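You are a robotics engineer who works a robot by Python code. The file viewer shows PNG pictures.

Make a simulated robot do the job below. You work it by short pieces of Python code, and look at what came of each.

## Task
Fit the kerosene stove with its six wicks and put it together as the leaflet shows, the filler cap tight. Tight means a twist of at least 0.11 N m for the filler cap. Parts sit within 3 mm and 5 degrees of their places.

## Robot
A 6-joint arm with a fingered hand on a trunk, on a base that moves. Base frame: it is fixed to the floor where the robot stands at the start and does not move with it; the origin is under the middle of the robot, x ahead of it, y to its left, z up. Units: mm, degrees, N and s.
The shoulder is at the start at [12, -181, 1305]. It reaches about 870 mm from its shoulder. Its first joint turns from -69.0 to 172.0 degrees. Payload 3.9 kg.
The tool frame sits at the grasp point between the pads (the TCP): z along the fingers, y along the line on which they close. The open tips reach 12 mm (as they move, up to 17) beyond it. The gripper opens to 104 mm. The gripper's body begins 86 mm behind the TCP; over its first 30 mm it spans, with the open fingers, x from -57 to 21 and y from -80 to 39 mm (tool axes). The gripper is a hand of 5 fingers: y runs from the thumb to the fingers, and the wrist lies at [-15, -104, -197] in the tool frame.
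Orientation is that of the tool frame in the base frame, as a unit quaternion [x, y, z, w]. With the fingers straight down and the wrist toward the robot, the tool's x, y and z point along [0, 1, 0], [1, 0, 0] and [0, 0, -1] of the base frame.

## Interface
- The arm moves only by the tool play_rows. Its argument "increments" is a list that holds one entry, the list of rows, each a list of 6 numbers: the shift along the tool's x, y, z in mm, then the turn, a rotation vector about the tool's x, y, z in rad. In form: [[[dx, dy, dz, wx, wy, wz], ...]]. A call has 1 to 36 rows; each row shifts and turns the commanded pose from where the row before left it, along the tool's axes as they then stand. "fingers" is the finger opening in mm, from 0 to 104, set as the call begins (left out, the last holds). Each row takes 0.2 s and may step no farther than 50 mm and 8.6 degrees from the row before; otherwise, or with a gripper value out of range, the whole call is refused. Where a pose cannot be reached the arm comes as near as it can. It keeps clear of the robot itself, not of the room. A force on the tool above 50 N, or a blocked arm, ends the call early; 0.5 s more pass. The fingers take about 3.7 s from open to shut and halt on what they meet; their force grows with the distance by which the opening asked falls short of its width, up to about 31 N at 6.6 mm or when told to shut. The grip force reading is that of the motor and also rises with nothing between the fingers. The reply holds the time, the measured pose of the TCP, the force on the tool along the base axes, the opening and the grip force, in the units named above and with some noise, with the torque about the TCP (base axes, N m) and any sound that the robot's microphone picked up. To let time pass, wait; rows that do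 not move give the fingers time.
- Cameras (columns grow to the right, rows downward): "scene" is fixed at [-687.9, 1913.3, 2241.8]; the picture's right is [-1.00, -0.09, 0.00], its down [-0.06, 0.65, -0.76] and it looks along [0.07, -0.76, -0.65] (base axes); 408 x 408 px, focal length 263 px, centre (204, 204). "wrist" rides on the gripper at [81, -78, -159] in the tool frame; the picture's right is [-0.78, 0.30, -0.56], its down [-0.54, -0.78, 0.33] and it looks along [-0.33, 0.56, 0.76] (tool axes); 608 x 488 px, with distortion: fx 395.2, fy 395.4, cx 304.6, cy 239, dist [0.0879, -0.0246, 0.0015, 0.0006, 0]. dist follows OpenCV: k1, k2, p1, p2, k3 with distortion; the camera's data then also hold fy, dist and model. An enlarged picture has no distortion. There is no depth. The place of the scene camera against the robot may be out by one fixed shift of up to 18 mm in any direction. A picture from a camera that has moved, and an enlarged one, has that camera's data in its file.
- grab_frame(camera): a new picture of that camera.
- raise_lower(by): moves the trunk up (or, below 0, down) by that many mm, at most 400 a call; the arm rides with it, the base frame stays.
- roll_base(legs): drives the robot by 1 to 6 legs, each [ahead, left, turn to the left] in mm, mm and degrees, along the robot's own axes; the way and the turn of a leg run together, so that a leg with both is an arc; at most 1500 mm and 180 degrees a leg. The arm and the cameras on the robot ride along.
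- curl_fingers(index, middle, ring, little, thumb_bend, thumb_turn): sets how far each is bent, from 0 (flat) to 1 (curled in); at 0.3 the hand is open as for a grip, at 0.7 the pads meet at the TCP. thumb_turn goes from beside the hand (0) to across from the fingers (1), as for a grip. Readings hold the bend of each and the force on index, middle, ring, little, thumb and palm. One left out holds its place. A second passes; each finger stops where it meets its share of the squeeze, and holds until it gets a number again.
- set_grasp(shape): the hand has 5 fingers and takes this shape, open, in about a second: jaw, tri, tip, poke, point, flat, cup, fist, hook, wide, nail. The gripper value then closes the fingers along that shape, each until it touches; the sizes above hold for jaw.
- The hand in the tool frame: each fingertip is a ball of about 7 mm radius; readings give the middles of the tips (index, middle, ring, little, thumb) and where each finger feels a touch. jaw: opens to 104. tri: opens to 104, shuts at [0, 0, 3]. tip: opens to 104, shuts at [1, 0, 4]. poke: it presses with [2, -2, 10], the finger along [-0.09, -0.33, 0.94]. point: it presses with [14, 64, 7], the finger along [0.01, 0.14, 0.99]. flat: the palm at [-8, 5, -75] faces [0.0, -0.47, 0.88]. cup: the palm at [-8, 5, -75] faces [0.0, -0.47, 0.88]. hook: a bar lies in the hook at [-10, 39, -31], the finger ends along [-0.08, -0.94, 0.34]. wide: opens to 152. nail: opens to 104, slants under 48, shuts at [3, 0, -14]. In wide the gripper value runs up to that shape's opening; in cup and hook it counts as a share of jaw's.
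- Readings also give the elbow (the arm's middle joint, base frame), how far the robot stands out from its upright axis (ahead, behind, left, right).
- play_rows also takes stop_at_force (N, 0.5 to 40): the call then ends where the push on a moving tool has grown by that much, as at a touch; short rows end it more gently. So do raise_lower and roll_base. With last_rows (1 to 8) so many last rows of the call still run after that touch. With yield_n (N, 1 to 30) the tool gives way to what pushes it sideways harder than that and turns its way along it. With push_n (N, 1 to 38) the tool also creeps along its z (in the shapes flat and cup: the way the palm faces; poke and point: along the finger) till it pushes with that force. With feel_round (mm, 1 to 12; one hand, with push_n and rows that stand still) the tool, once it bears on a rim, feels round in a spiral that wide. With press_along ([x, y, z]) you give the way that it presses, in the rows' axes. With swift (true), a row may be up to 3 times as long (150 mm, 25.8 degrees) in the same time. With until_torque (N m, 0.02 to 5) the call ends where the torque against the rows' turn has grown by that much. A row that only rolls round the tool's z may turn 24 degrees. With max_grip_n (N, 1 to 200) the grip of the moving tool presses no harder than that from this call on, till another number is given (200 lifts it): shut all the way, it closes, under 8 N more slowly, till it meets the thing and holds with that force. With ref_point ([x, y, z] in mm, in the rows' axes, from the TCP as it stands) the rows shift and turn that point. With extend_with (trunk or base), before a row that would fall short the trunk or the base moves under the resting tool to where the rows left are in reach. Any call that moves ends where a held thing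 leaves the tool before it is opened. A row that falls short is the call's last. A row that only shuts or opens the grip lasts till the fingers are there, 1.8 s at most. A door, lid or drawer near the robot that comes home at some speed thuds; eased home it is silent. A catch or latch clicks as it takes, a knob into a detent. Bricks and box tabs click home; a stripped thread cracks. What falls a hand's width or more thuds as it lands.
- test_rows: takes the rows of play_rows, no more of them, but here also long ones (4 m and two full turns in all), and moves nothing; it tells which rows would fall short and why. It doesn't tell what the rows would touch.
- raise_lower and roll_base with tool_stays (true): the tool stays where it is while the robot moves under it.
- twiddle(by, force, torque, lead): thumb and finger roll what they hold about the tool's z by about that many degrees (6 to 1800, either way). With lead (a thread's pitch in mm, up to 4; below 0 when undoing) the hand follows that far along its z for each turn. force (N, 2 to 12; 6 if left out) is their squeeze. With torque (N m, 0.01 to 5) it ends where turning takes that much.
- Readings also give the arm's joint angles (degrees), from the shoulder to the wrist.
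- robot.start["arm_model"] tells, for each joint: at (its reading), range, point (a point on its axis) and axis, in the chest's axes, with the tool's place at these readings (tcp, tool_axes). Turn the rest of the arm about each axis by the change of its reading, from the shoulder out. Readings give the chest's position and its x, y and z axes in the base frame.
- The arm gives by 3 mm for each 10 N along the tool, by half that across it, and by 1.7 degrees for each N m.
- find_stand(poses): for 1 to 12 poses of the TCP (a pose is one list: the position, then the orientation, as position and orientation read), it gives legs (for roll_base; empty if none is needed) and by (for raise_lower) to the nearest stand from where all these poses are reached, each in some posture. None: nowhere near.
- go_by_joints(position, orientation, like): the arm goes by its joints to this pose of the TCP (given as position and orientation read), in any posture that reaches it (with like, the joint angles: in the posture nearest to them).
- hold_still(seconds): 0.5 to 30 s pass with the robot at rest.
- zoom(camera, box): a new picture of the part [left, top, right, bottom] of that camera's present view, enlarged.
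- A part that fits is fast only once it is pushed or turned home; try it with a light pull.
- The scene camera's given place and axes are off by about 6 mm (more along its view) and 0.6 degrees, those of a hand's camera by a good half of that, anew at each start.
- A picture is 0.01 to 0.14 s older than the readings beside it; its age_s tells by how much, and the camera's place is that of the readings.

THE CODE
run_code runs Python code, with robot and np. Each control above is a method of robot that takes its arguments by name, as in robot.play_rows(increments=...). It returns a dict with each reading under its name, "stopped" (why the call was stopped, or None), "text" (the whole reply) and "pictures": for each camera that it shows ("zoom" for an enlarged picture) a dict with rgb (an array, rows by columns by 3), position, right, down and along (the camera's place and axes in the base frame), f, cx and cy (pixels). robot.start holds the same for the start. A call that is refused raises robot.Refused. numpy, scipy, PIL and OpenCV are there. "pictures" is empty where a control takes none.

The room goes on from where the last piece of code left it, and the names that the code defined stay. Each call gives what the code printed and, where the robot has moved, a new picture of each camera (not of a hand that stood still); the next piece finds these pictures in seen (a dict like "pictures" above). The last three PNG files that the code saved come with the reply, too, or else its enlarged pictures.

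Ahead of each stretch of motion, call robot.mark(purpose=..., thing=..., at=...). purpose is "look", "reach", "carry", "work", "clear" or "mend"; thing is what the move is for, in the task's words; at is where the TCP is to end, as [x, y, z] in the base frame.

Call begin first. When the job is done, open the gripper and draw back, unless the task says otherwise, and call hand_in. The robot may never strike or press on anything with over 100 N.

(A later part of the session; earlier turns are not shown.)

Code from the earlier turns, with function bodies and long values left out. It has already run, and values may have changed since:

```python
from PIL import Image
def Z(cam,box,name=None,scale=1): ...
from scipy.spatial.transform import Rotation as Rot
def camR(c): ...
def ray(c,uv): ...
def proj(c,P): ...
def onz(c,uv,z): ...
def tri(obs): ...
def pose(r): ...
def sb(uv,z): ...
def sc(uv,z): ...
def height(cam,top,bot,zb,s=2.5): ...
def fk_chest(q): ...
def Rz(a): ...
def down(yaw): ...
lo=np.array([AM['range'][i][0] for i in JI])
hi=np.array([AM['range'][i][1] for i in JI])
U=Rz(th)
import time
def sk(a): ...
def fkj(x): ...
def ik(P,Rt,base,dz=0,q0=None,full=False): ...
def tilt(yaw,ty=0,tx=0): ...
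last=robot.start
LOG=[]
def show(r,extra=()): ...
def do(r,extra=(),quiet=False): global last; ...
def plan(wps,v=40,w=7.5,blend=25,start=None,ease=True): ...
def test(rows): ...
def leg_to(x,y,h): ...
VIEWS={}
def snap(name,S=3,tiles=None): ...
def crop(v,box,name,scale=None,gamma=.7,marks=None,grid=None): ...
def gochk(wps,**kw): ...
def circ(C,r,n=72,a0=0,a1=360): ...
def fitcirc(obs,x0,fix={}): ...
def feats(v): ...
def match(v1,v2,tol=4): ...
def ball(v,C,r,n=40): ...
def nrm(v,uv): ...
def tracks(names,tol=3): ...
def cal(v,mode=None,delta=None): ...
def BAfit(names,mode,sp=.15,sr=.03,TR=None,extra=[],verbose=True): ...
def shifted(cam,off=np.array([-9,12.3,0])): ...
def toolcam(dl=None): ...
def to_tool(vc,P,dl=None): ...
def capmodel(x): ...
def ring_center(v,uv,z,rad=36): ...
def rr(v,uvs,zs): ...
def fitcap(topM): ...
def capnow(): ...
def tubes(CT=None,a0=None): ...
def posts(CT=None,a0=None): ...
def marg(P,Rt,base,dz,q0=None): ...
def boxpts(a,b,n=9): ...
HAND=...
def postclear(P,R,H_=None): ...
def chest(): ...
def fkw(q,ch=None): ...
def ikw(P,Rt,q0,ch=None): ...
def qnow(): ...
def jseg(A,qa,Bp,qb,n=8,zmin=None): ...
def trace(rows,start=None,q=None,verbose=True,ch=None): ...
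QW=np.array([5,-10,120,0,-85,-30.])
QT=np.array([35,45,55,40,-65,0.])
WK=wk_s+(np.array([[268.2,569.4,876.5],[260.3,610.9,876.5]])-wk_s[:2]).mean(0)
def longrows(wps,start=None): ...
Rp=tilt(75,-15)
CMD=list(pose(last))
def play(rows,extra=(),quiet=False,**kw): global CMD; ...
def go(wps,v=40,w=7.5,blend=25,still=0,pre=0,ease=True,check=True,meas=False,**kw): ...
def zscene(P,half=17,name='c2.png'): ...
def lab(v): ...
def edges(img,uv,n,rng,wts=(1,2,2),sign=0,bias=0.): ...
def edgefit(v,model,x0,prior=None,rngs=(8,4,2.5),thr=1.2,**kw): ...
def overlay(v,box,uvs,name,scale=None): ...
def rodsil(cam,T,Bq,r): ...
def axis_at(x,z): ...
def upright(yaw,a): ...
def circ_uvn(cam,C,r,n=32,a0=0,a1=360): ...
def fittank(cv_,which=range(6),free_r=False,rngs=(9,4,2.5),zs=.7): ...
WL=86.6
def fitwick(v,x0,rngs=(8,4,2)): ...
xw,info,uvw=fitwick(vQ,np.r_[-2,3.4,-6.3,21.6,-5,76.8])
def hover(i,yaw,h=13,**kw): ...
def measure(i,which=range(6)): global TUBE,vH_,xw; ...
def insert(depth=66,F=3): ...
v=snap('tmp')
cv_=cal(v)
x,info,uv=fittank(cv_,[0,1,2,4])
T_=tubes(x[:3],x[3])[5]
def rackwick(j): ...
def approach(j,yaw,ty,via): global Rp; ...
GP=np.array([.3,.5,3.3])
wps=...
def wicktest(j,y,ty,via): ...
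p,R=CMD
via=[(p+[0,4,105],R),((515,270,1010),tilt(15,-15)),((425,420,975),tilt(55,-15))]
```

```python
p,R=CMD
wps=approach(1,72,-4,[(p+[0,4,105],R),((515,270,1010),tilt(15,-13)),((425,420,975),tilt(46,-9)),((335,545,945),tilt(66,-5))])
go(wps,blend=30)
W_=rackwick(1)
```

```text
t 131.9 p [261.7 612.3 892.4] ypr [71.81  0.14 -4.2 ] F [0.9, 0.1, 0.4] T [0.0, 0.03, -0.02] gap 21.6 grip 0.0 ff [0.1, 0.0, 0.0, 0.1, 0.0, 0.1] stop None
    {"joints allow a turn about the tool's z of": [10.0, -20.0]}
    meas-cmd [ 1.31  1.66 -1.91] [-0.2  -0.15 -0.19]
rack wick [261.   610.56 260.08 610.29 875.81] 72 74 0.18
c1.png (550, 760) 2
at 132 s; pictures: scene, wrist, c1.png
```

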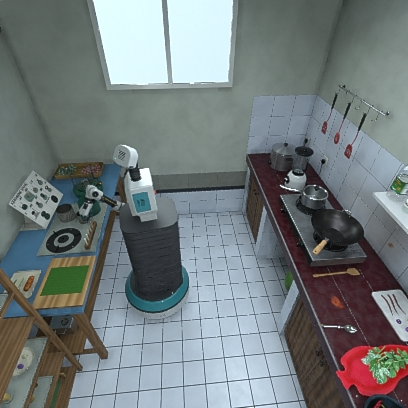

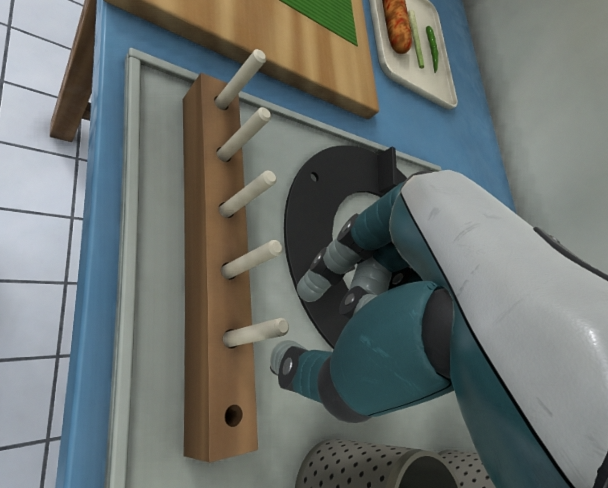

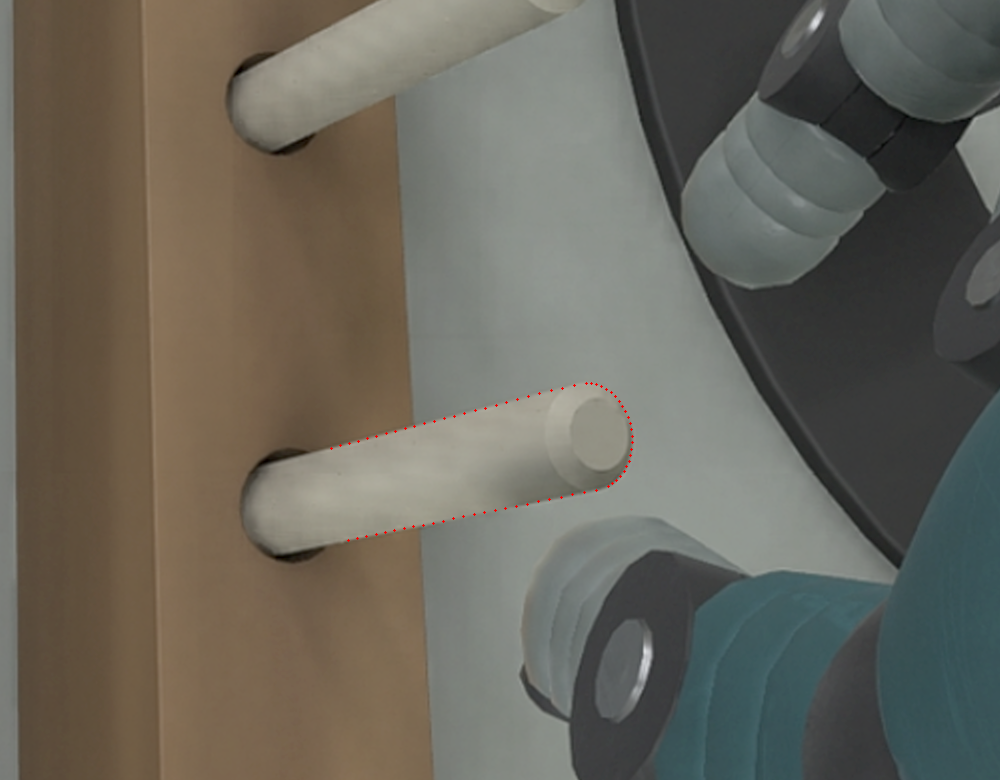

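```python
WK[:,2]=877.3
def grasp():
    Pg=W_-[0,0,8.5]-Rp@GP
    go([(Pg,Rp)],v=12)
    p,R=pose(last);e=R.T@(Pg-p);print('left over (tool)',e)
    if abs(e[0])>1.8 or abs(e[1])>3 or abs(e[2])>3.5:
        play([[float(e[0]*.7),float(e[1]*.7),float(e[2]*.5),0,0,0]]);p,R=pose(last);e=R.T@(Pg-p);print('left over (tool)',e)
        assert abs(e[0])<2.3
    play([[0.]*6],fingers=0,max_grip_n=7,extra=['fingertips'])
    v=snap('tmp',tiles=[(1,1),(1,2),(0,1),(0,2)]);crop(v,(550,760,1050,1150),'c1.png',2)
grasp()
```

```text
t 133.0 p [261.6 610.5 871.9] ypr [71.81  0.14 -4.2 ] F [0.9, -0.1, 0.5] T [0.04, -0.02, -0.02] gap 21.6 grip 0.1 ff [0.1, 0.1, 0.0, 0.0, 0.0, 0.0] stop None
    {"joints allow a turn about the tool's z of": [10.0, -30.0]}
    meas-cmd [ 0.69  0.43 -0.22] [-0.2  -0.15 -0.19]
left over (tool) [ 0.5  -0.63 -0.25]
t 134.4 p [261.7 610.6 871.7] ypr [71.81  0.14 -4.2 ] F [-0.6, -0.3, -0.2] T [0.02, -0.02, -0.01] gap 1.9 grip 5.6 ff [5.4, 0.1, 0.0, 0.0, 5.5, 0.0] stop None
    fingertips [[0.9, 8.4, 5.3], [-8.4, -2.6, -51.0], [-25.3, -7.4, -59.1], [-35.9, -7.9, -64.8], [-0.4, -10.0, 3.0]]
    {'mean force': [-0.06, 0.12, 0.19], 'touch': [[2.6, 3.3, 4.2], None, None, None, [2.7, -3.9, 3.5]], "joints allow a turn about the tool's z of": [10.0, -30.0]}
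    meas-cmd [ 0.58  0.4  -0.35] [-0.14 -0.1  -0.14]
c1.png origin (550, 760) scale 2
at 134 s; pictures: scene, wrist, c1.png
```

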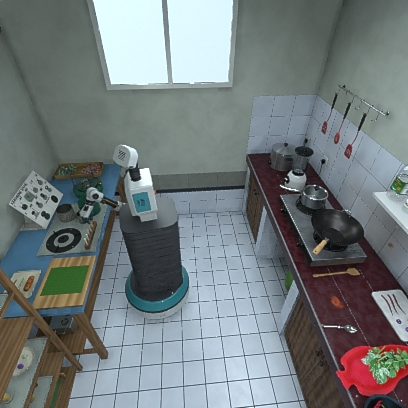

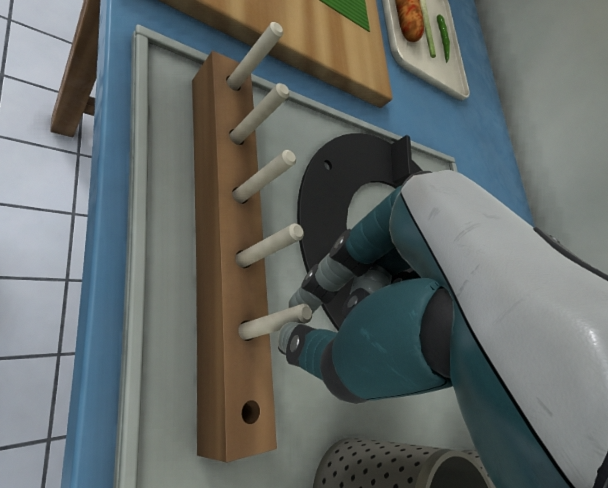

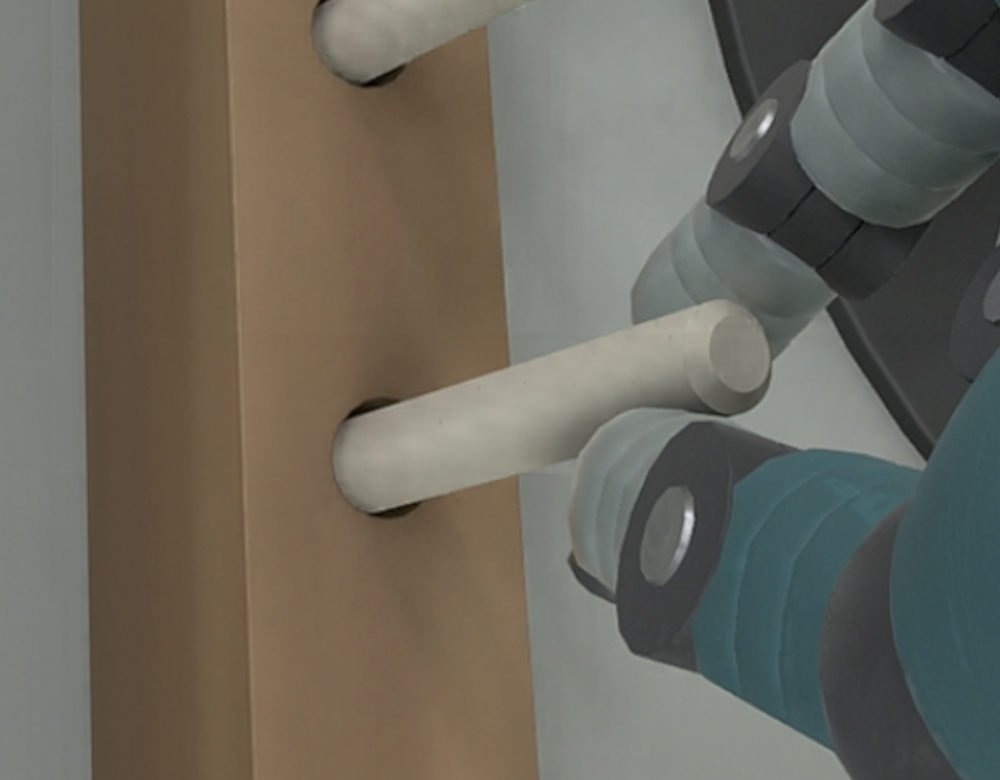

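```python
W2=rackwick(1);p,R=pose(last);print(R.T@(W2-[0,0,9]-p))
v=VIEWS['tmp'];print(to_tool(cal(v,'cam'),onz(cal(v,'cam'),(919,936.5),877.3)),to_tool(cal(v),onz(cal(v),(919,936.5),877.3)))
```

```text
rack wick [259.49 612.14 258.65 610.5  876.27] 65 74 0.29
c1.png (550, 760) 2
[2.79 0.78 2.73]
[ 2.93  0.03 -7.65] [ 1.94  0.99 -5.76]
at 134 s; pictures: c1.png
```

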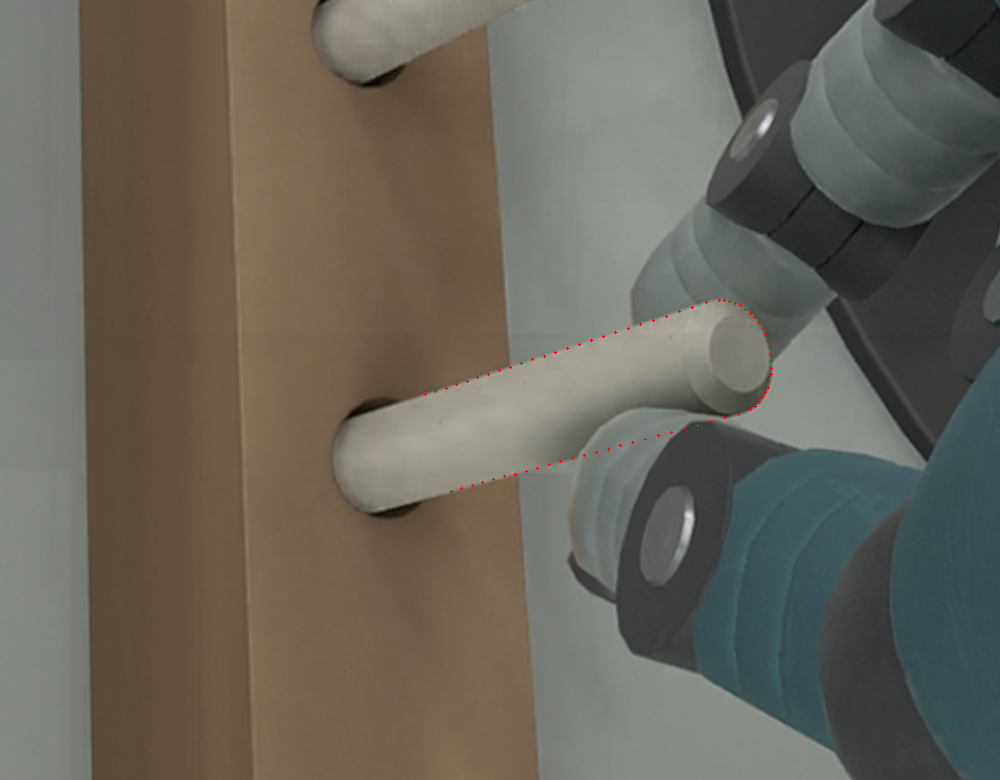

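```python
do(robot.hold_still(seconds=1.0))
W3=rackwick(1);p,R=pose(last);print(R.T@(W3-[0,0,9]-p))
```

```text
t 135.4 p [261.7 610.5 871.7] ypr [71.81  0.14 -4.2 ] F [0.4, -0.8, -0.5] T [0.0, -0.01, -0.01] gap 0.0 grip 7.3 ff [6.2, 0.1, 0.0, 0.0, 6.3, 0.0] stop None
    {'mean force': [-0.04, 0.11, 0.1], 'touch': [[1.9, 3.9, 4.0], None, None, None, [3.3, -3.8, 2.5]]}
rack wick [259.25 612.05 258.46 610.43 876.36] 61 73 0.25
c1.png (550, 760) 2
[3.01 0.71 2.62]
at 135 s; pictures: scene, wrist, c1.png
```

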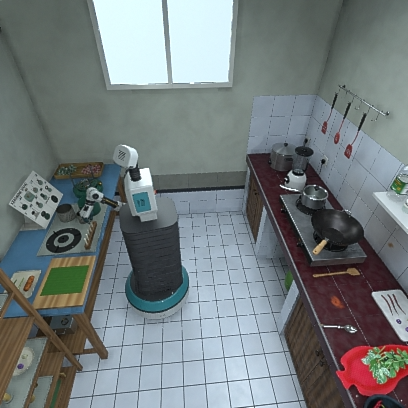

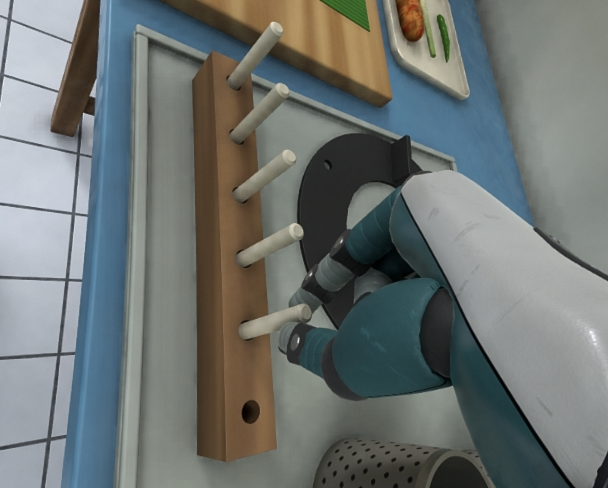

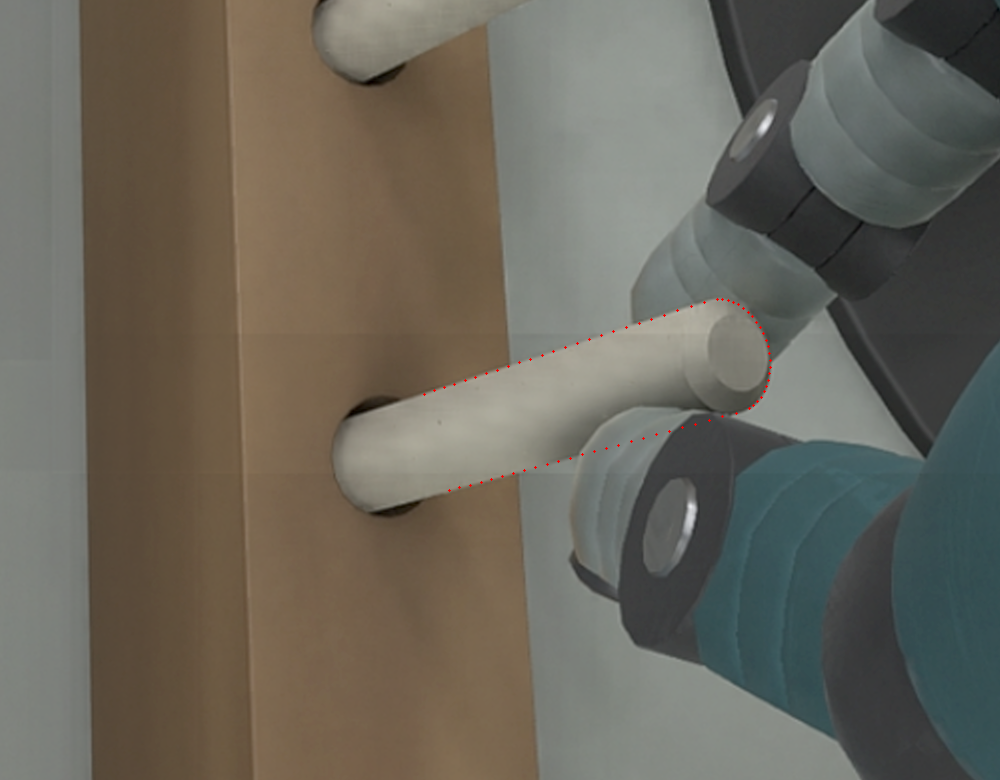

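```python
robot.mark(purpose='mend',thing='wick 2',at=[259.3,611.3,872])
play([[0.]*6,[0.]*6,[0.]*6,[2.3,0,0,0,0,0]],fingers=22)
W_=rackwick(1);p,R=pose(last);print(R.T@(W_-[0,0,9]-p))
```

```text
t 137.3 p [260.8 608.7 870.1] ypr [71.81  0.14 -4.2 ] F [1.1, 0.8, -0.1] T [-0.01, 0.0, 0.03] gap 19.9 grip 0.1 ff [0.0, 0.1, 0.0, 0.0, 0.0, 0.0] stop None
    {"joints allow a turn about the tool's z of": [10.0, -30.0]}
    meas-cmd [ 1.86 -2.21 -1.79] [-0.14 -0.1  -0.14]
rack wick [260.2  610.02 259.86 609.9  875.28] 72 74 0.09
c1.png (550, 760) 2
[1.15 1.07 2.24]
at 137 s; pictures: scene, wrist, c1.png
```

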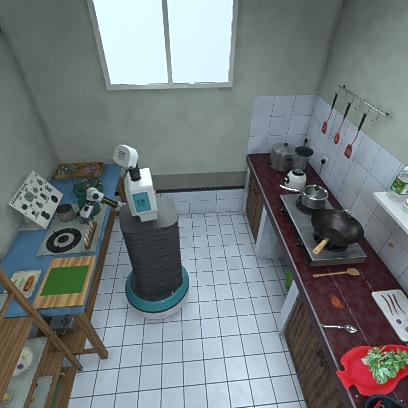

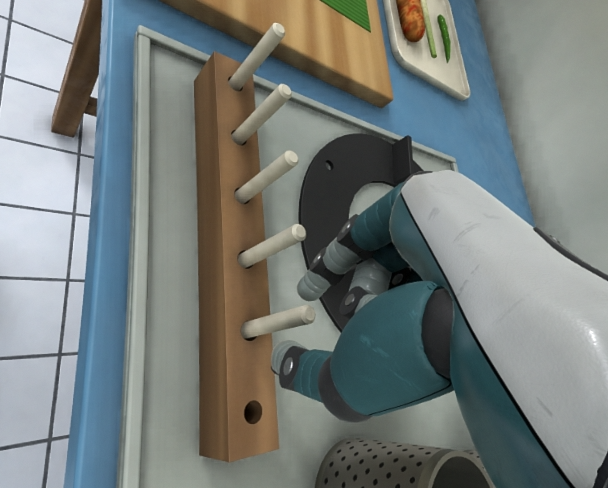

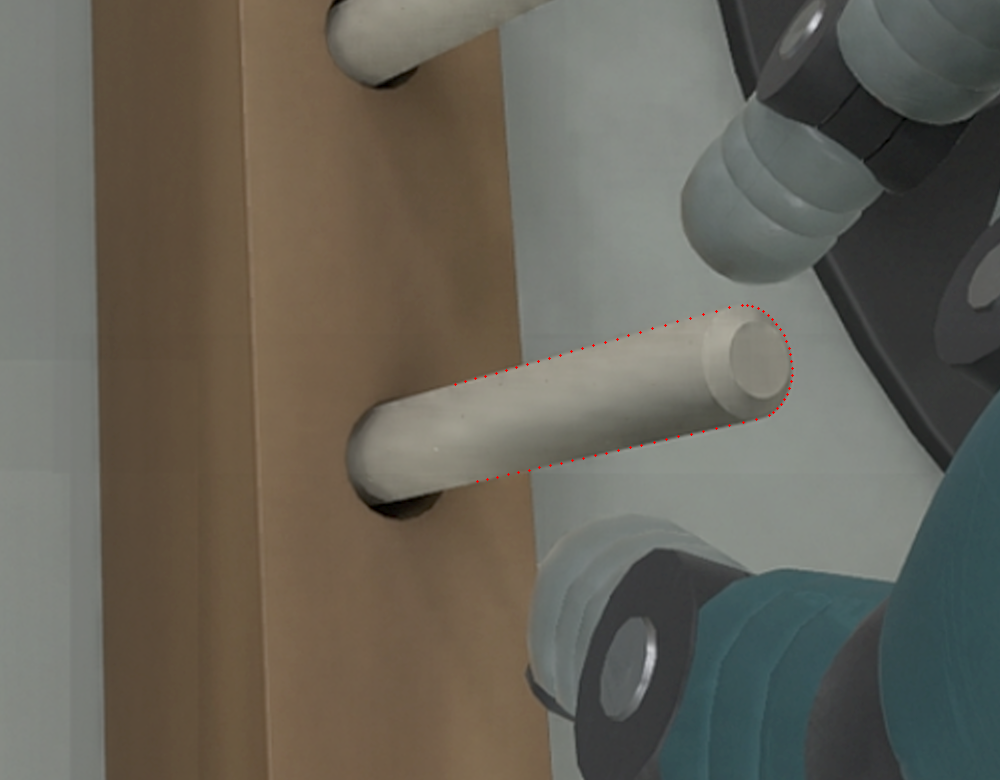

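```python
play([[0.]*6],fingers=0,max_grip_n=5,extra=['fingertips'])
W3=rackwick(1);p,R=pose(last);print(R.T@(W3-[0,0,10]-p))
```

```text
t 138.7 p [260.9 608.6 870.2] ypr [71.81  0.14 -4.2 ] F [0.2, 0.0, 0.5] T [0.04, -0.01, 0.05] gap 0.0 grip 4.9 ff [5.8, 0.1, 0.0, 0.0, 5.4, 0.0] stop None
    fingertips [[1.5, 6.3, 4.7], [-9.3, -3.2, -51.8], [-24.9, -7.7, -60.2], [-35.7, -8.3, -65.7], [0.4, -10.8, 2.2]]
    {'mean force': [-0.09, 0.22, 0.32], 'touch': [[2.5, 2.8, 5.1], None, None, None, [2.1, -5.6, 2.5]], "joints allow a turn about the tool's z of": [10.0, -30.0]}
    meas-cmd [ 1.4  -1.64 -1.15] [-0.1  -0.07 -0.1 ]
rack wick [258.77 608.81 258.53 607.94 875.34] 61 73 0.21
c1.png (550, 760) 2
[ 2.33 -0.46  3.2 ]
at 139 s; pictures: scene, wrist, c1.png
```

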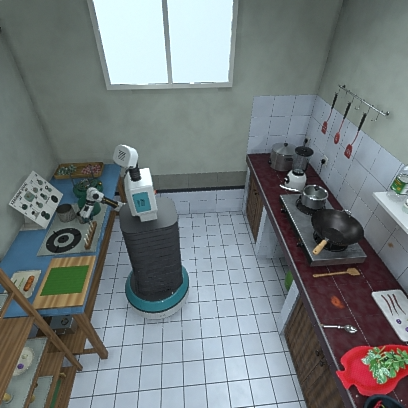

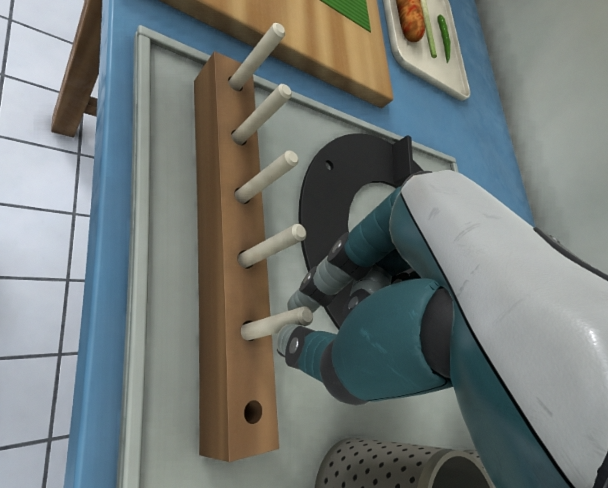

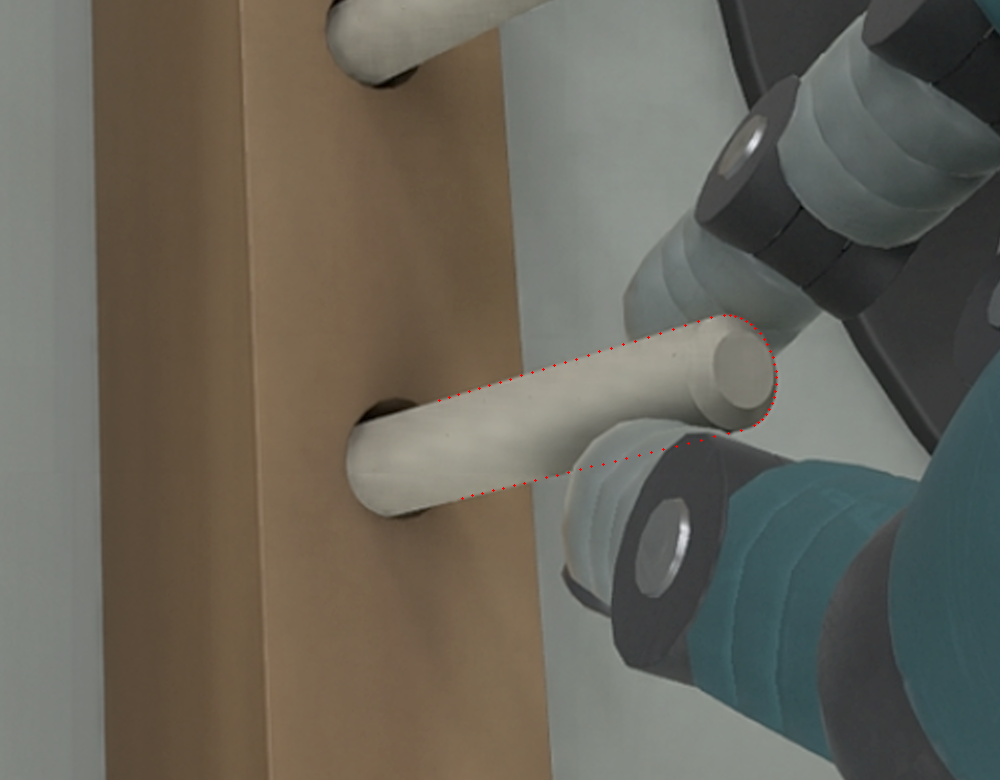

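```python
def fitwick(v,x0,rngs=(8,4,2)):
    tc=toolcam();tch=last.get('touch');px=np.mean([tch[0][0],tch[4][0]]) if tch and tch[0] and tch[4] else .5
    def prior(x): return np.r_[(np.linalg.norm(x[:3]-x[3:6])-WL)/.3,(axis_at(x,3.3)[0]-px)/1.,(x[6]-4.53)/.02]
    x,info=edgefit(v,lambda x:rodsil(tc,x[:3],x[3:6],x[6]),np.r_[x0[:6],4.53],prior=prior,rngs=rngs)
    return x,info,rodsil(tc,x[:3],x[3:6],x[6])[0]
def findwick(v,x0):
    best=None
    for dx in (0,-5,5,-10,10):
        for dy in (0,-4,4,-8,8):
            x1=np.array(x0[:6],float);x1[3:5]+=[dx,dy];x1[3:6]=x1[:3]+(x1[3:6]-x1[:3])/np.linalg.norm(x1[3:6]-x1[:3])*WL
            try:o=fitwick(v,x1,(12,6,3,2))
            except Exception: continue
            if best is None or o[1]['inl']>best[1]['inl']:best=o
            if best[1]['inl']>=110: return best
    return best
def draw(j,i):
    global xw
    p,R=pose(last);T=R.T@(W3-[0,0,1.5]-p);xw=np.r_[T,T+R.T@[0,0,-WL]]
    robot.mark(purpose='carry',thing=f'wick {j+1}',at=[float(x) for x in tubes()[i]+[0,0,14]])
    go([(p+[0,0,44],None)],v=14)
    v=snap('tmp',tiles=[(1,1),(1,2),(0,1),(0,2)]);xw,info,uv=findwick(v,xw);print(xw,info['inl'],info['n'],'pinch',axis_at(xw,3.3))
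    overlay(v,(520,780,1020,1200),uv,'c1.png',2)
draw(1,0)
```

```text
t 140.0 p [260.8 609.7 914.9] ypr [71.81  0.14 -4.2 ] F [0.3, 0.3, 0.0] T [0.02, -0.01, 0.01] gap 0.0 grip 5.0 ff [5.7, 0.0, 0.1, 0.0, 5.8, 0.1] stop None
    {'touch': [[1.7, 3.4, 5.4], None, None, None, [2.2, -5.3, 3.1]], "joints allow a turn about the tool's z of": [10.0, -10.0]}
    meas-cmd [-0.1  1.1  0.7] [-0.1  -0.07 -0.1 ]
[ 2.07 -0.61 -5.45  7.43 -6.17 80.81  4.53] 112 116 pinch [ 2.61 -1.18  3.3 ]
c1.png (520, 780) 2
at 140 s; pictures: scene, wrist, c1.png
```

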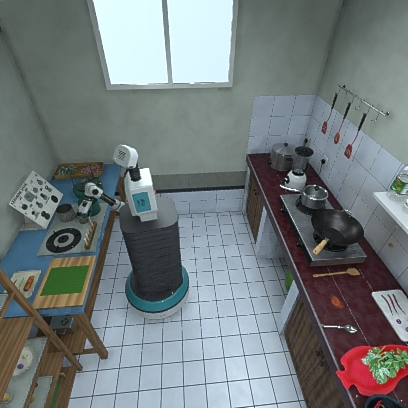

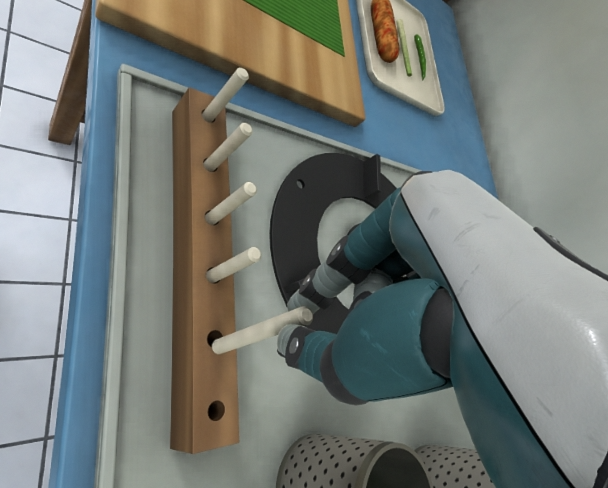

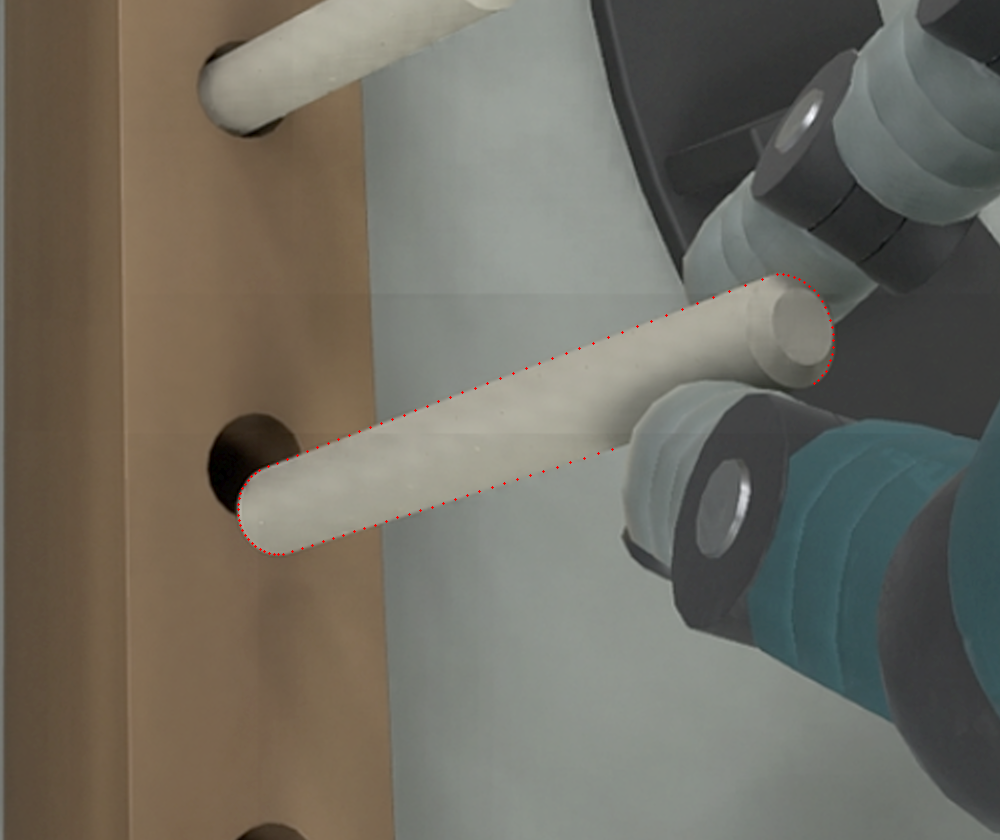

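```python
def minclear(wps,blend=30,H_=None,start=None):
    o=trace(plan(wps,start=start or tuple(CMD),blend=blend,v=15,w=3),start=start,verbose=False)
    return round(min(postclear(a[0],a[1],H_) for a in o),1),round(min(a[4] for a in o),2),round(max(a[3] for a in o),1)
def withwick(): return np.vstack([HAND,np.linspace(xw[:3],xw[3:6],10)])
aw=xw[3:6]-xw[:3];P,Rt=hover(0,-28)
wps=[((305,575,945),tilt(70,-4)),((355,530,990),tilt(65,-4)),((435,410,1020),upright(42,aw)),((518,270,1020),upright(10,aw)),((535,150,1005),Rt),(P+[0,0,25],Rt),(P,Rt)]
print(minclear(wps+[(P-[0,0,80],Rt)],H_=withwick()),test(longrows(wps+[(P-[0,0,80],Rt)])).split('\n')[0])
go(wps,blend=30)
dW=measure(0,[0,1,2,3,4])
```

```text
(np.float64(32.0), np.float64(0.58), np.float64(0.0)) every row is in reach
t 145.2 p [545.5 126.4 956.1] ypr [-27.82  -3.57  -3.63] F [-0.8, 1.2, 0.0] T [0.0, 0.01, 0.01] gap 0.0 grip 5.6 ff [5.6, 0.0, 0.0, 0.0, 5.7, 0.0] stop None
    {'touch': [[2.1, 2.5, 5.7], None, None, None, [2.3, -6.3, 3.7]], "joints allow a turn about the tool's z of": [50.0, -40.0]}
    meas-cmd [ 0.23 -0.05 -0.54] [-0.01  0.13  0.06]
tank [500.14 136.73 862.56 -10.11   7.74  45.67] 105 109 0.22
wick [ 2.01 -0.45 -5.57  7.37 -7.16 80.61  4.53] 113 116 0.05
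tube-bottom [  0.39  -0.66 -12.34] lean [ -0.81   0.35 -57.3 ]
c1.png (433, 780) 2.044
at 145 s; pictures: scene, wrist, c1.png
```

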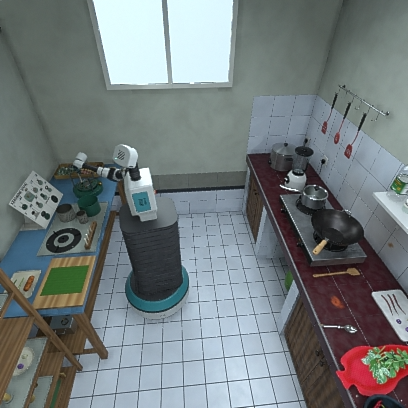

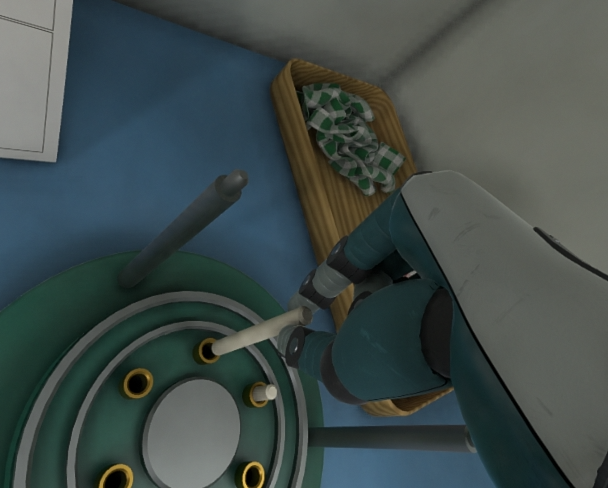

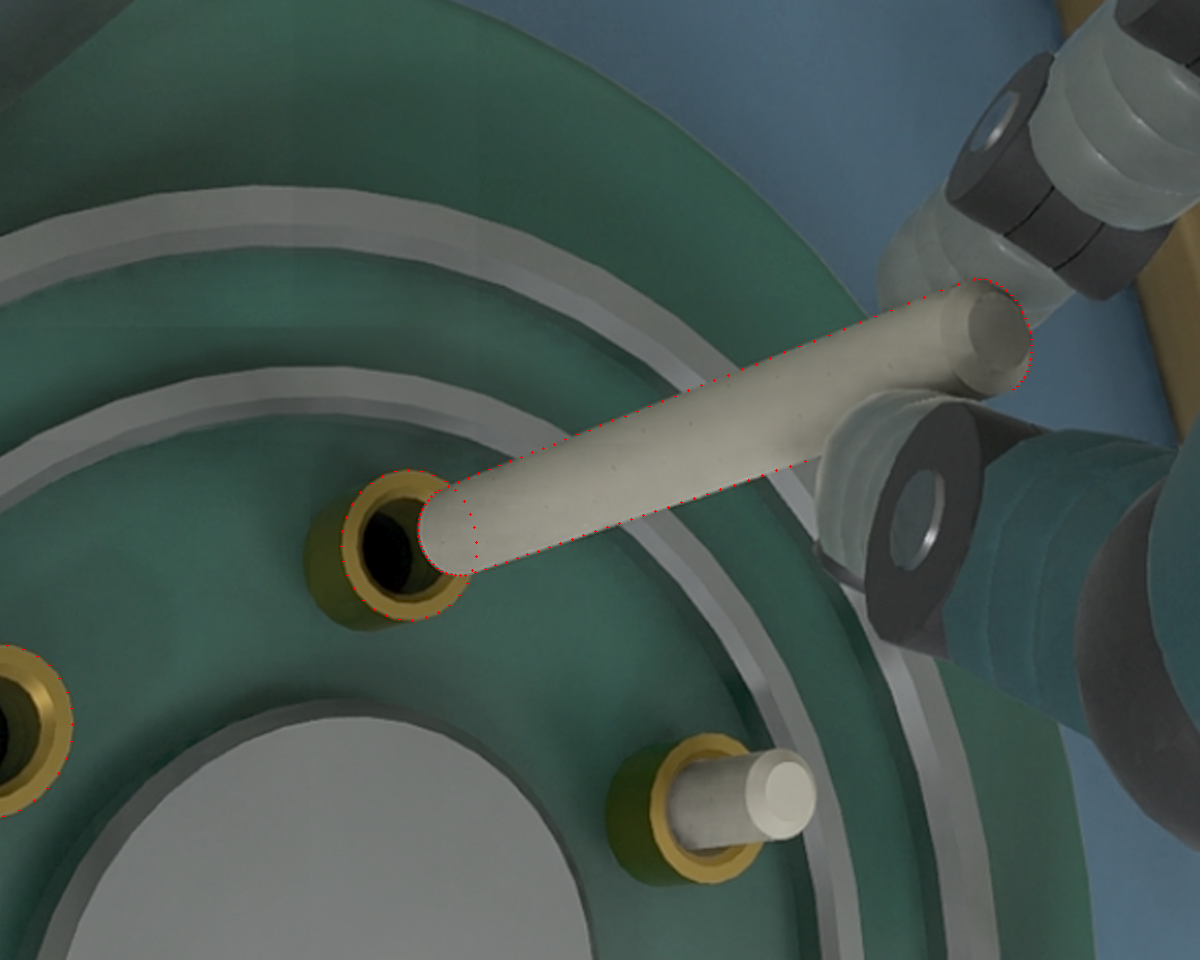

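```python
def insert(j,depth=66,F=3):
    p,R=pose(last);P=TUBE-R@xw[3:6];P2=TUBE-R@(xw[3:6]+(xw[:3]-xw[3:6])*depth/WL)
    r=go([(P+[0,0,6],R),(P-[0,0,3],R),(P2,R)],v=5,blend=3,stop_at_force=F)
    v=snap('tmp');a1=crop(v,(650,780,1100,1200),None,1.5)
    if r['stopped'] or not r.get('touch') or min(r['finger forces'][0],r['finger forces'][4])<2:
        Image.fromarray(a1).save('c1.png');return False
    # the wick's shaft must still lie where it did, and its lower part be hidden
    uv=proj(toolcam(),[xw[:3]+(xw[3:6]-xw[:3])*t for t in (.0,.5,.7,.9)]);L_=[lab(v)[int(u[1]),int(u[0])].round() for u in uv];print(L_)
    robot.mark(purpose='clear',thing=f'wick {j+1}',at=[float(P[0]),float(P[1]),1000.])
    play([[0.]*6],fingers=23)
    v=snap('tmp');cv_=cal(v);a2=crop(cv_,(650,780,1100,1200),None,1.5,marks=np.array([TUBE+[0,0,h] for h in range(0,31,5)]))
    Image.fromarray(np.hstack([a1,a2])).save('c1.png');return True
print(insert(1))
```

```text
t 149.3 p [546.5 126.7 882.2] ypr [-27.82  -3.51  -3.72] F [0.8, -3.0, -0.3] T [0.03, 0.0, 0.01] gap 0.0 grip 5.3 ff [9.3, 0.0, 0.1, 0.1, 6.7, 0.1] stop stopped in row 18: the force on the tool changed by as much as was asked; the commanded pose now lies on the row's line, as far along as the tool got
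    {'touch': [[1.9, 1.5, 3.1], None, None, None, [2.4, -7.2, 3.6]], "joints allow a turn about the tool's z of": [40.0, -30.0], 'stopped in row 18': "the force on the tool changed by as much as was asked; the commanded pose now lies on the row's line, as far along as the tool got"}
False
at 149 s; pictures: scene, wrist, c1.png
```

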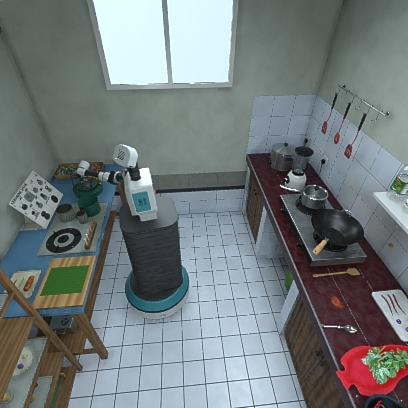

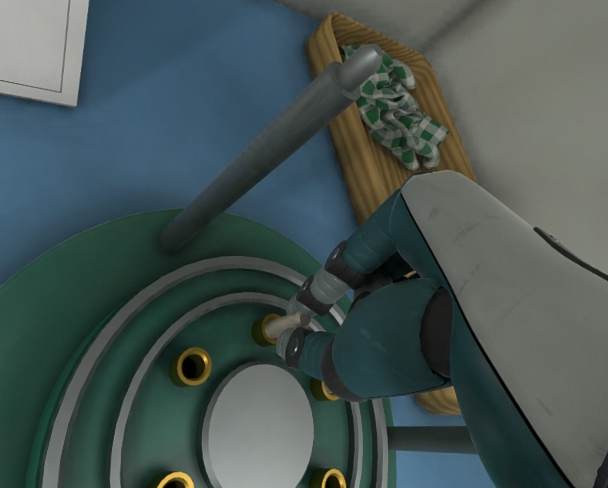

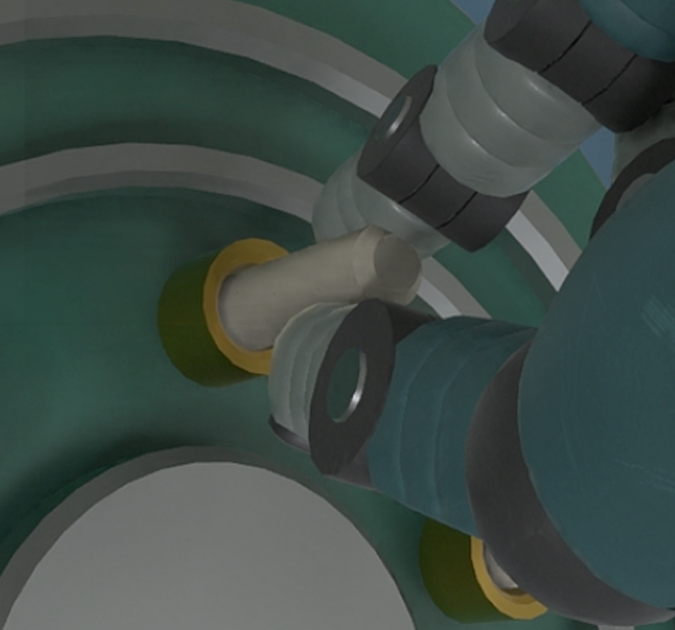

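```python
def release(j):
    robot.mark(purpose='clear',thing=f'wick {j+1}',at=[float(TUBE[0]),float(TUBE[1]),1000.])
    play([[0.]*6],fingers=23)
    v=snap('tmp');cv_=cal(v);crop(cv_,(650,780,1100,1200),'c1.png',2,marks=np.array([TUBE+[0,0,h] for h in range(0,31,5)]))
release(1)
for j,y,ty,lbl in [(1,85,-15,'ok'),(1,60,0,'ok'),(1,60,10,'ok'),(1,95,0,'ok'),(1,120,-15,'ok'),(1,75,-15,'body'),(2,60,0,'body'),(2,60,10,'body'),(3,60,0,'body'),(2,75,0,'joint'),(1,105,0,'joint')]:
    q,e,sv=ikw(WK[j]+[0,0,43],tilt(y,ty),QW);print(lbl,q.round(),round(e,1),fkj(q)[3][2].round())
for r in LOG[-40::4]: print(r['position'],r['chest position'],r['chest axes'][0])
```

```text
t 150.8 p [545.5 126.2 883. ] ypr [-27.92  -3.48  -3.57] F [0.9, -0.7, -0.7] T [0.03, -0.02, -0.01] gap 24.3 grip 0.2 ff [0.0, 0.0, 0.0, 0.0, 0.0, 0.0] stop None
    {'mean force': [0.53, -1.22, -0.42], "joints allow a turn about the tool's z of": [40.0, -30.0]}
    meas-cmd [-1.  -0.5  0.8] [ 0.16 -0.04 -0.09]
c1.png origin (650, 780) scale 2
ok [  10.    1.  138.   30. -113.  -50.] 0.0 [ 128. -183. -319.]
ok [  12.   -1.  136.   24. -113.  -24.] 0.0 [ 138. -175. -316.]
ok [  12.   12.  133.   44. -109.   -8.] 0.0 [ 138. -249. -308.]
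ok [  18.   14.  128.   58. -115.  -37.] 8.6 [ 167. -257. -295.]
ok [  16.   18.  130.   66. -114.  -63.] 0.0 [ 157. -278. -293.]
body [  10.   -8.  138.   16. -112.  -51.] 0.0 [ 126. -134. -317.]
body [  15.  -17.  132.    7. -115.  -36.] 1.4 [ 149.  -81. -297.]
body [  15.   -5.  131.   27. -115.  -18.] 6.0 [ 157. -149. -308.]
body [  16.  -23.  128.   -7. -112.  -45.] 54.0 [ 152.  -49. -284.]
joint [  17.   -9.  131.   24. -115.  -38.] 25.1 [ 163. -127. -303.]
joint [  20.   14.  125.   63. -115.  -44.] 28.2 [ 180. -259. -289.]
[518.9, 372.5, 829.2] [-170.4, 491.4, 1304.8] [0.9767, 0.2144, -0.0091]
[470.4, 128.2, 1035.2] [-168.7, 489.7, 1304.3] [0.9767, 0.2144, -0.0088]
[392.2, 101.5, 851.2] [-160.8, 491.1, 1224.0] [0.9757, 0.2144, -0.0462]
[398.6, 105.6, 847.0] [-159.1, 491.2, 1224.1] [0.9757, 0.2143, -0.0465]
[400.1, 101.5, 845.4] [-159.0, 490.9, 1224.1] [0.9756, 0.2144, -0.0466]
[268.9, 570.4, 876.2] [-180.7, 614.8, 1224.8] [0.9374, 0.3454, -0.0449]
[269.2, 571.5, 915.7] [-179.8, 613.9, 1225.7] [0.9373, 0.3454, -0.0456]
[514.6, 95.6, 874.9] [-179.2, 612.1, 1223.2] [0.9373, 0.3454, -0.046]
[261.7, 610.6, 871.7] [-180.8, 616.6, 1223.8] [0.9373, 0.3454, -0.0457]
[260.8, 609.7, 914.9] [-180.6, 616.6, 1223.8] [0.9373, 0.3454, -0.0459]
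at 151 s; pictures: scene, wrist, c1.png
```

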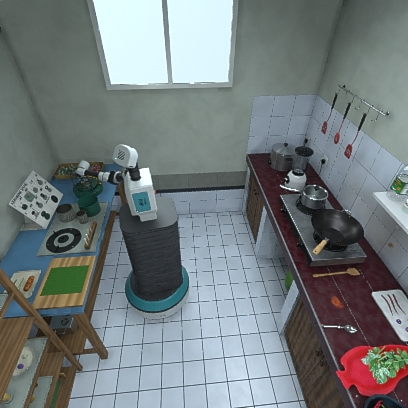

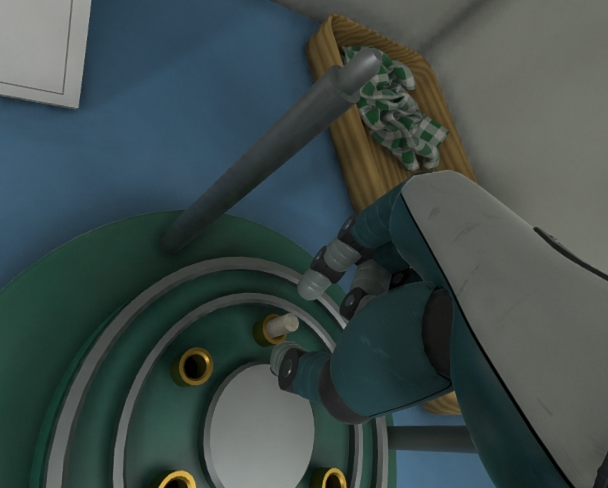

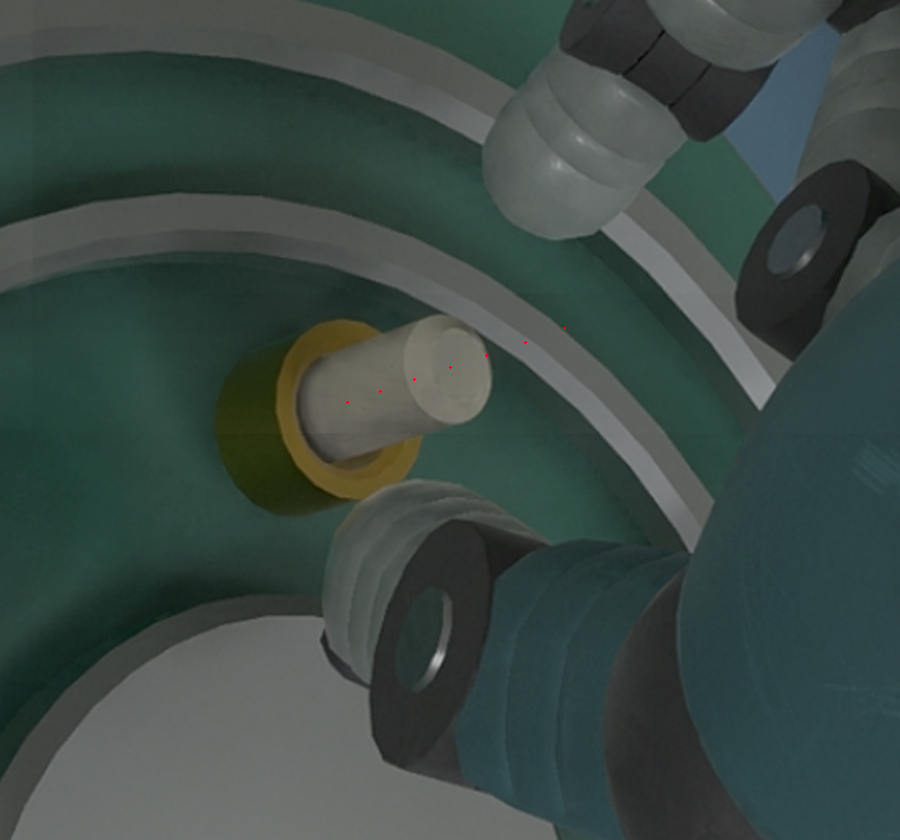

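```python
def chest_at(bx,by,bh,dz):
    off=np.array([-27-0.1*dz,-8,1304.5+dz]);return np.array([bx,by,0])+Rz(bh)@off,Rz(bh)@Rot.from_euler('y',.5-dz*.0265,degrees=True).as_matrix()
def mg(P,Rt,q0,ch,rack=False):
    q,e,sv=ikw(P,Rt,q0,ch)
    if e>1:return -3-e/4
    m=min((q-lo).min(),(hi-q).min(),q[2]-33,(sv-.35)*50)
    return min(m,q[1]+2) if rack else m
TY={1:[(y,t) for y in (-55,-10) for t in (0,-12)],2:[(-40,-15),(-25,-15),(-20,0),(25,0)],3:[(-10,0),(5,0),(20,-10),(20,0)],4:[(-10,-17),(5,-15)]}
t0=time.time();tab={}
for bu in (-60,-90,-120):
  for bv in (640,670,700,730,760):
    for bh in (16,21,26):
      for dz in (-80,-30):
        B=U@np.array([bu,bv,0]);ch=chest_at(B[0],B[1],bh,dz)
        mt={(i,y,t):min(mg(tubes()[i]+[0,0,h],tilt(y,t,-4),QT,ch) for h in (22,135)) for i in TY for y,t in TY[i]}
        if max(mt.values())<0: continue
        mw={(j,t):max((mg(WK[j]+[0,0,40],tilt(y,t),QW,ch,True),y) for y in (60,75,88)) for j in (2,3,4,5) for t in (0,-15)}
        tab[bu,bv,bh,dz]=(mt,mw)
print(time.time()-t0)
def pair(key,j,i):
    mt,mw=tab[key];return max((round(min(mt[i,y,t],mw[j,0 if t>-5 else -15][0]),1),y,t,mw[j,0 if t>-5 else -15][1]) for y,t in TY[i])
for j in (2,3,4,5):
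    for i in (1,2,3,4):
        print(j,i,[(k_,tuple(float(a) for a in pair(k_,j,i))) for k_ in sorted(tab,key=lambda k_:-pair(k_,j,i)[0])[:3]])
```

```text
31.45396375656128
2 1 [((-60, 670, 26, -30), (12.9, -55.0, 0.0, 75.0)), ((-90, 670, 26, -30), (11.2, -10.0, -12.0, 88.0)), ((-60, 700, 26, -80), (9.7, -55.0, 0.0, 88.0))]
2 2 [((-120, 670, 26, -30), (15.5, -20.0, 0.0, 75.0)), ((-90, 730, 21, -80), (14.5, -20.0, 0.0, 75.0)), ((-90, 700, 21, -30), (13.5, -20.0, 0.0, 75.0))]
2 3 [((-60, 730, 16, -30), (10.8, -10.0, 0.0, 75.0)), ((-120, 700, 21, -80), (9.0, -10.0, 0.0, 60.0)), ((-60, 760, 16, -80), (8.3, -10.0, 0.0, 75.0))]
2 4 [((-120, 670, 26, -30), (11.6, -10.0, -17.0, 88.0)), ((-90, 700, 21, -80), (9.1, -10.0, -17.0, 88.0)), ((-60, 730, 21, -30), (7.7, -10.0, -17.0, 88.0))]
3 1 [((-60, 700, 26, -30), (7.9, -10.0, 0.0, 88.0)), ((-90, 700, 26, -80), (7.6, -10.0, -12.0, 88.0)), ((-90, 670, 26, -30), (5.8, -10.0, 0.0, 88.0))]
3 2 [((-90, 730, 26, -30), (13.3, -25.0, -15.0, 88.0)), ((-120, 700, 26, -30), (12.0, -20.0, 0.0, 75.0)), ((-60, 760, 21, -30), (9.9, -25.0, -15.0, 88.0))]
3 3 [((-120, 700, 21, -30), (5.5, -10.0, 0.0, 88.0)), ((-90, 700, 21, -30), (4.5, 5.0, 0.0, 88.0)), ((-90, 730, 21, -30), (4.4, -10.0, 0.0, 75.0))]
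3 4 [((-120, 700, 26, -80), (5.9, -10.0, -17.0, 88.0)), ((-60, 730, 21, -30), (5.4, -10.0, -17.0, 88.0)), ((-90, 730, 21, -80), (4.5, -10.0, -17.0, 88.0))]
4 1 [((-60, 730, 26, -80), (1.7, -10.0, 0.0, 75.0)), ((-60, 700, 26, -30), (-0.3, -10.0, 0.0, 88.0)), ((-60, 730, 26, -30), (-0.9, -10.0, -12.0, 88.0))]
4 2 [((-90, 760, 26, -80), (8.0, -25.0, -15.0, 88.0)), ((-60, 760, 26, -30), (7.2, -40.0, -15.0, 88.0)), ((-120, 730, 26, -80), (6.2, -20.0, 0.0, 75.0))]
4 3 [((-90, 730, 21, -30), (1.2, -10.0, 0.0, 88.0)), ((-120, 700, 26, -30), (0.0, -10.0, 0.0, 88.0)), ((-60, 730, 21, -30), (-0.6, 5.0, 0.0, 88.0))]
4 4 [((-60, 760, 21, -80), (0.7, -10.0, -17.0, 88.0)), ((-120, 730, 26, -80), (-3.8, -10.0, -17.0, 88.0)), ((-90, 700, 21, -30), (-4.0, 5.0, -15.0, 75.0))]
5 1 [((-60, 760, 26, -80), (-3.6, -55.0, 0.0, 75.0)), ((-90, 670, 26, -80), (-3.9, -10.0, 0.0, 75.0)), ((-60, 730, 26, -30), (-4.1, -55.0, 0.0, 88.0))]
5 2 [((-120, 730, 26, -80), (0.1, -20.0, 0.0, 88.0)), ((-90, 760, 26, -80), (-0.5, -20.0, 0.0, 75.0)), ((-90, 730, 26, -30), (-1.0, -20.0, 0.0, 88.0))]
5 3 [((-120, 730, 26, -80), (-3.3, -10.0, 0.0, 88.0)), ((-90, 730, 26, -30), (-4.0, -10.0, 0.0, 88.0)), ((-120, 700, 26, -80), (-4.0, -10.0, 0.0, 88.0))]
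5 4 [((-60, 760, 21, -80), (-4.6, -10.0, -17.0, 88.0)), ((-90, 760, 26, -80), (-4.8, -10.0, -17.0, 88.0)), ((-120, 670, 26, -80), (-5.3, -10.0, -17.0, 88.0))]
at 151 s; pictures: none, as the robot has not moved
```

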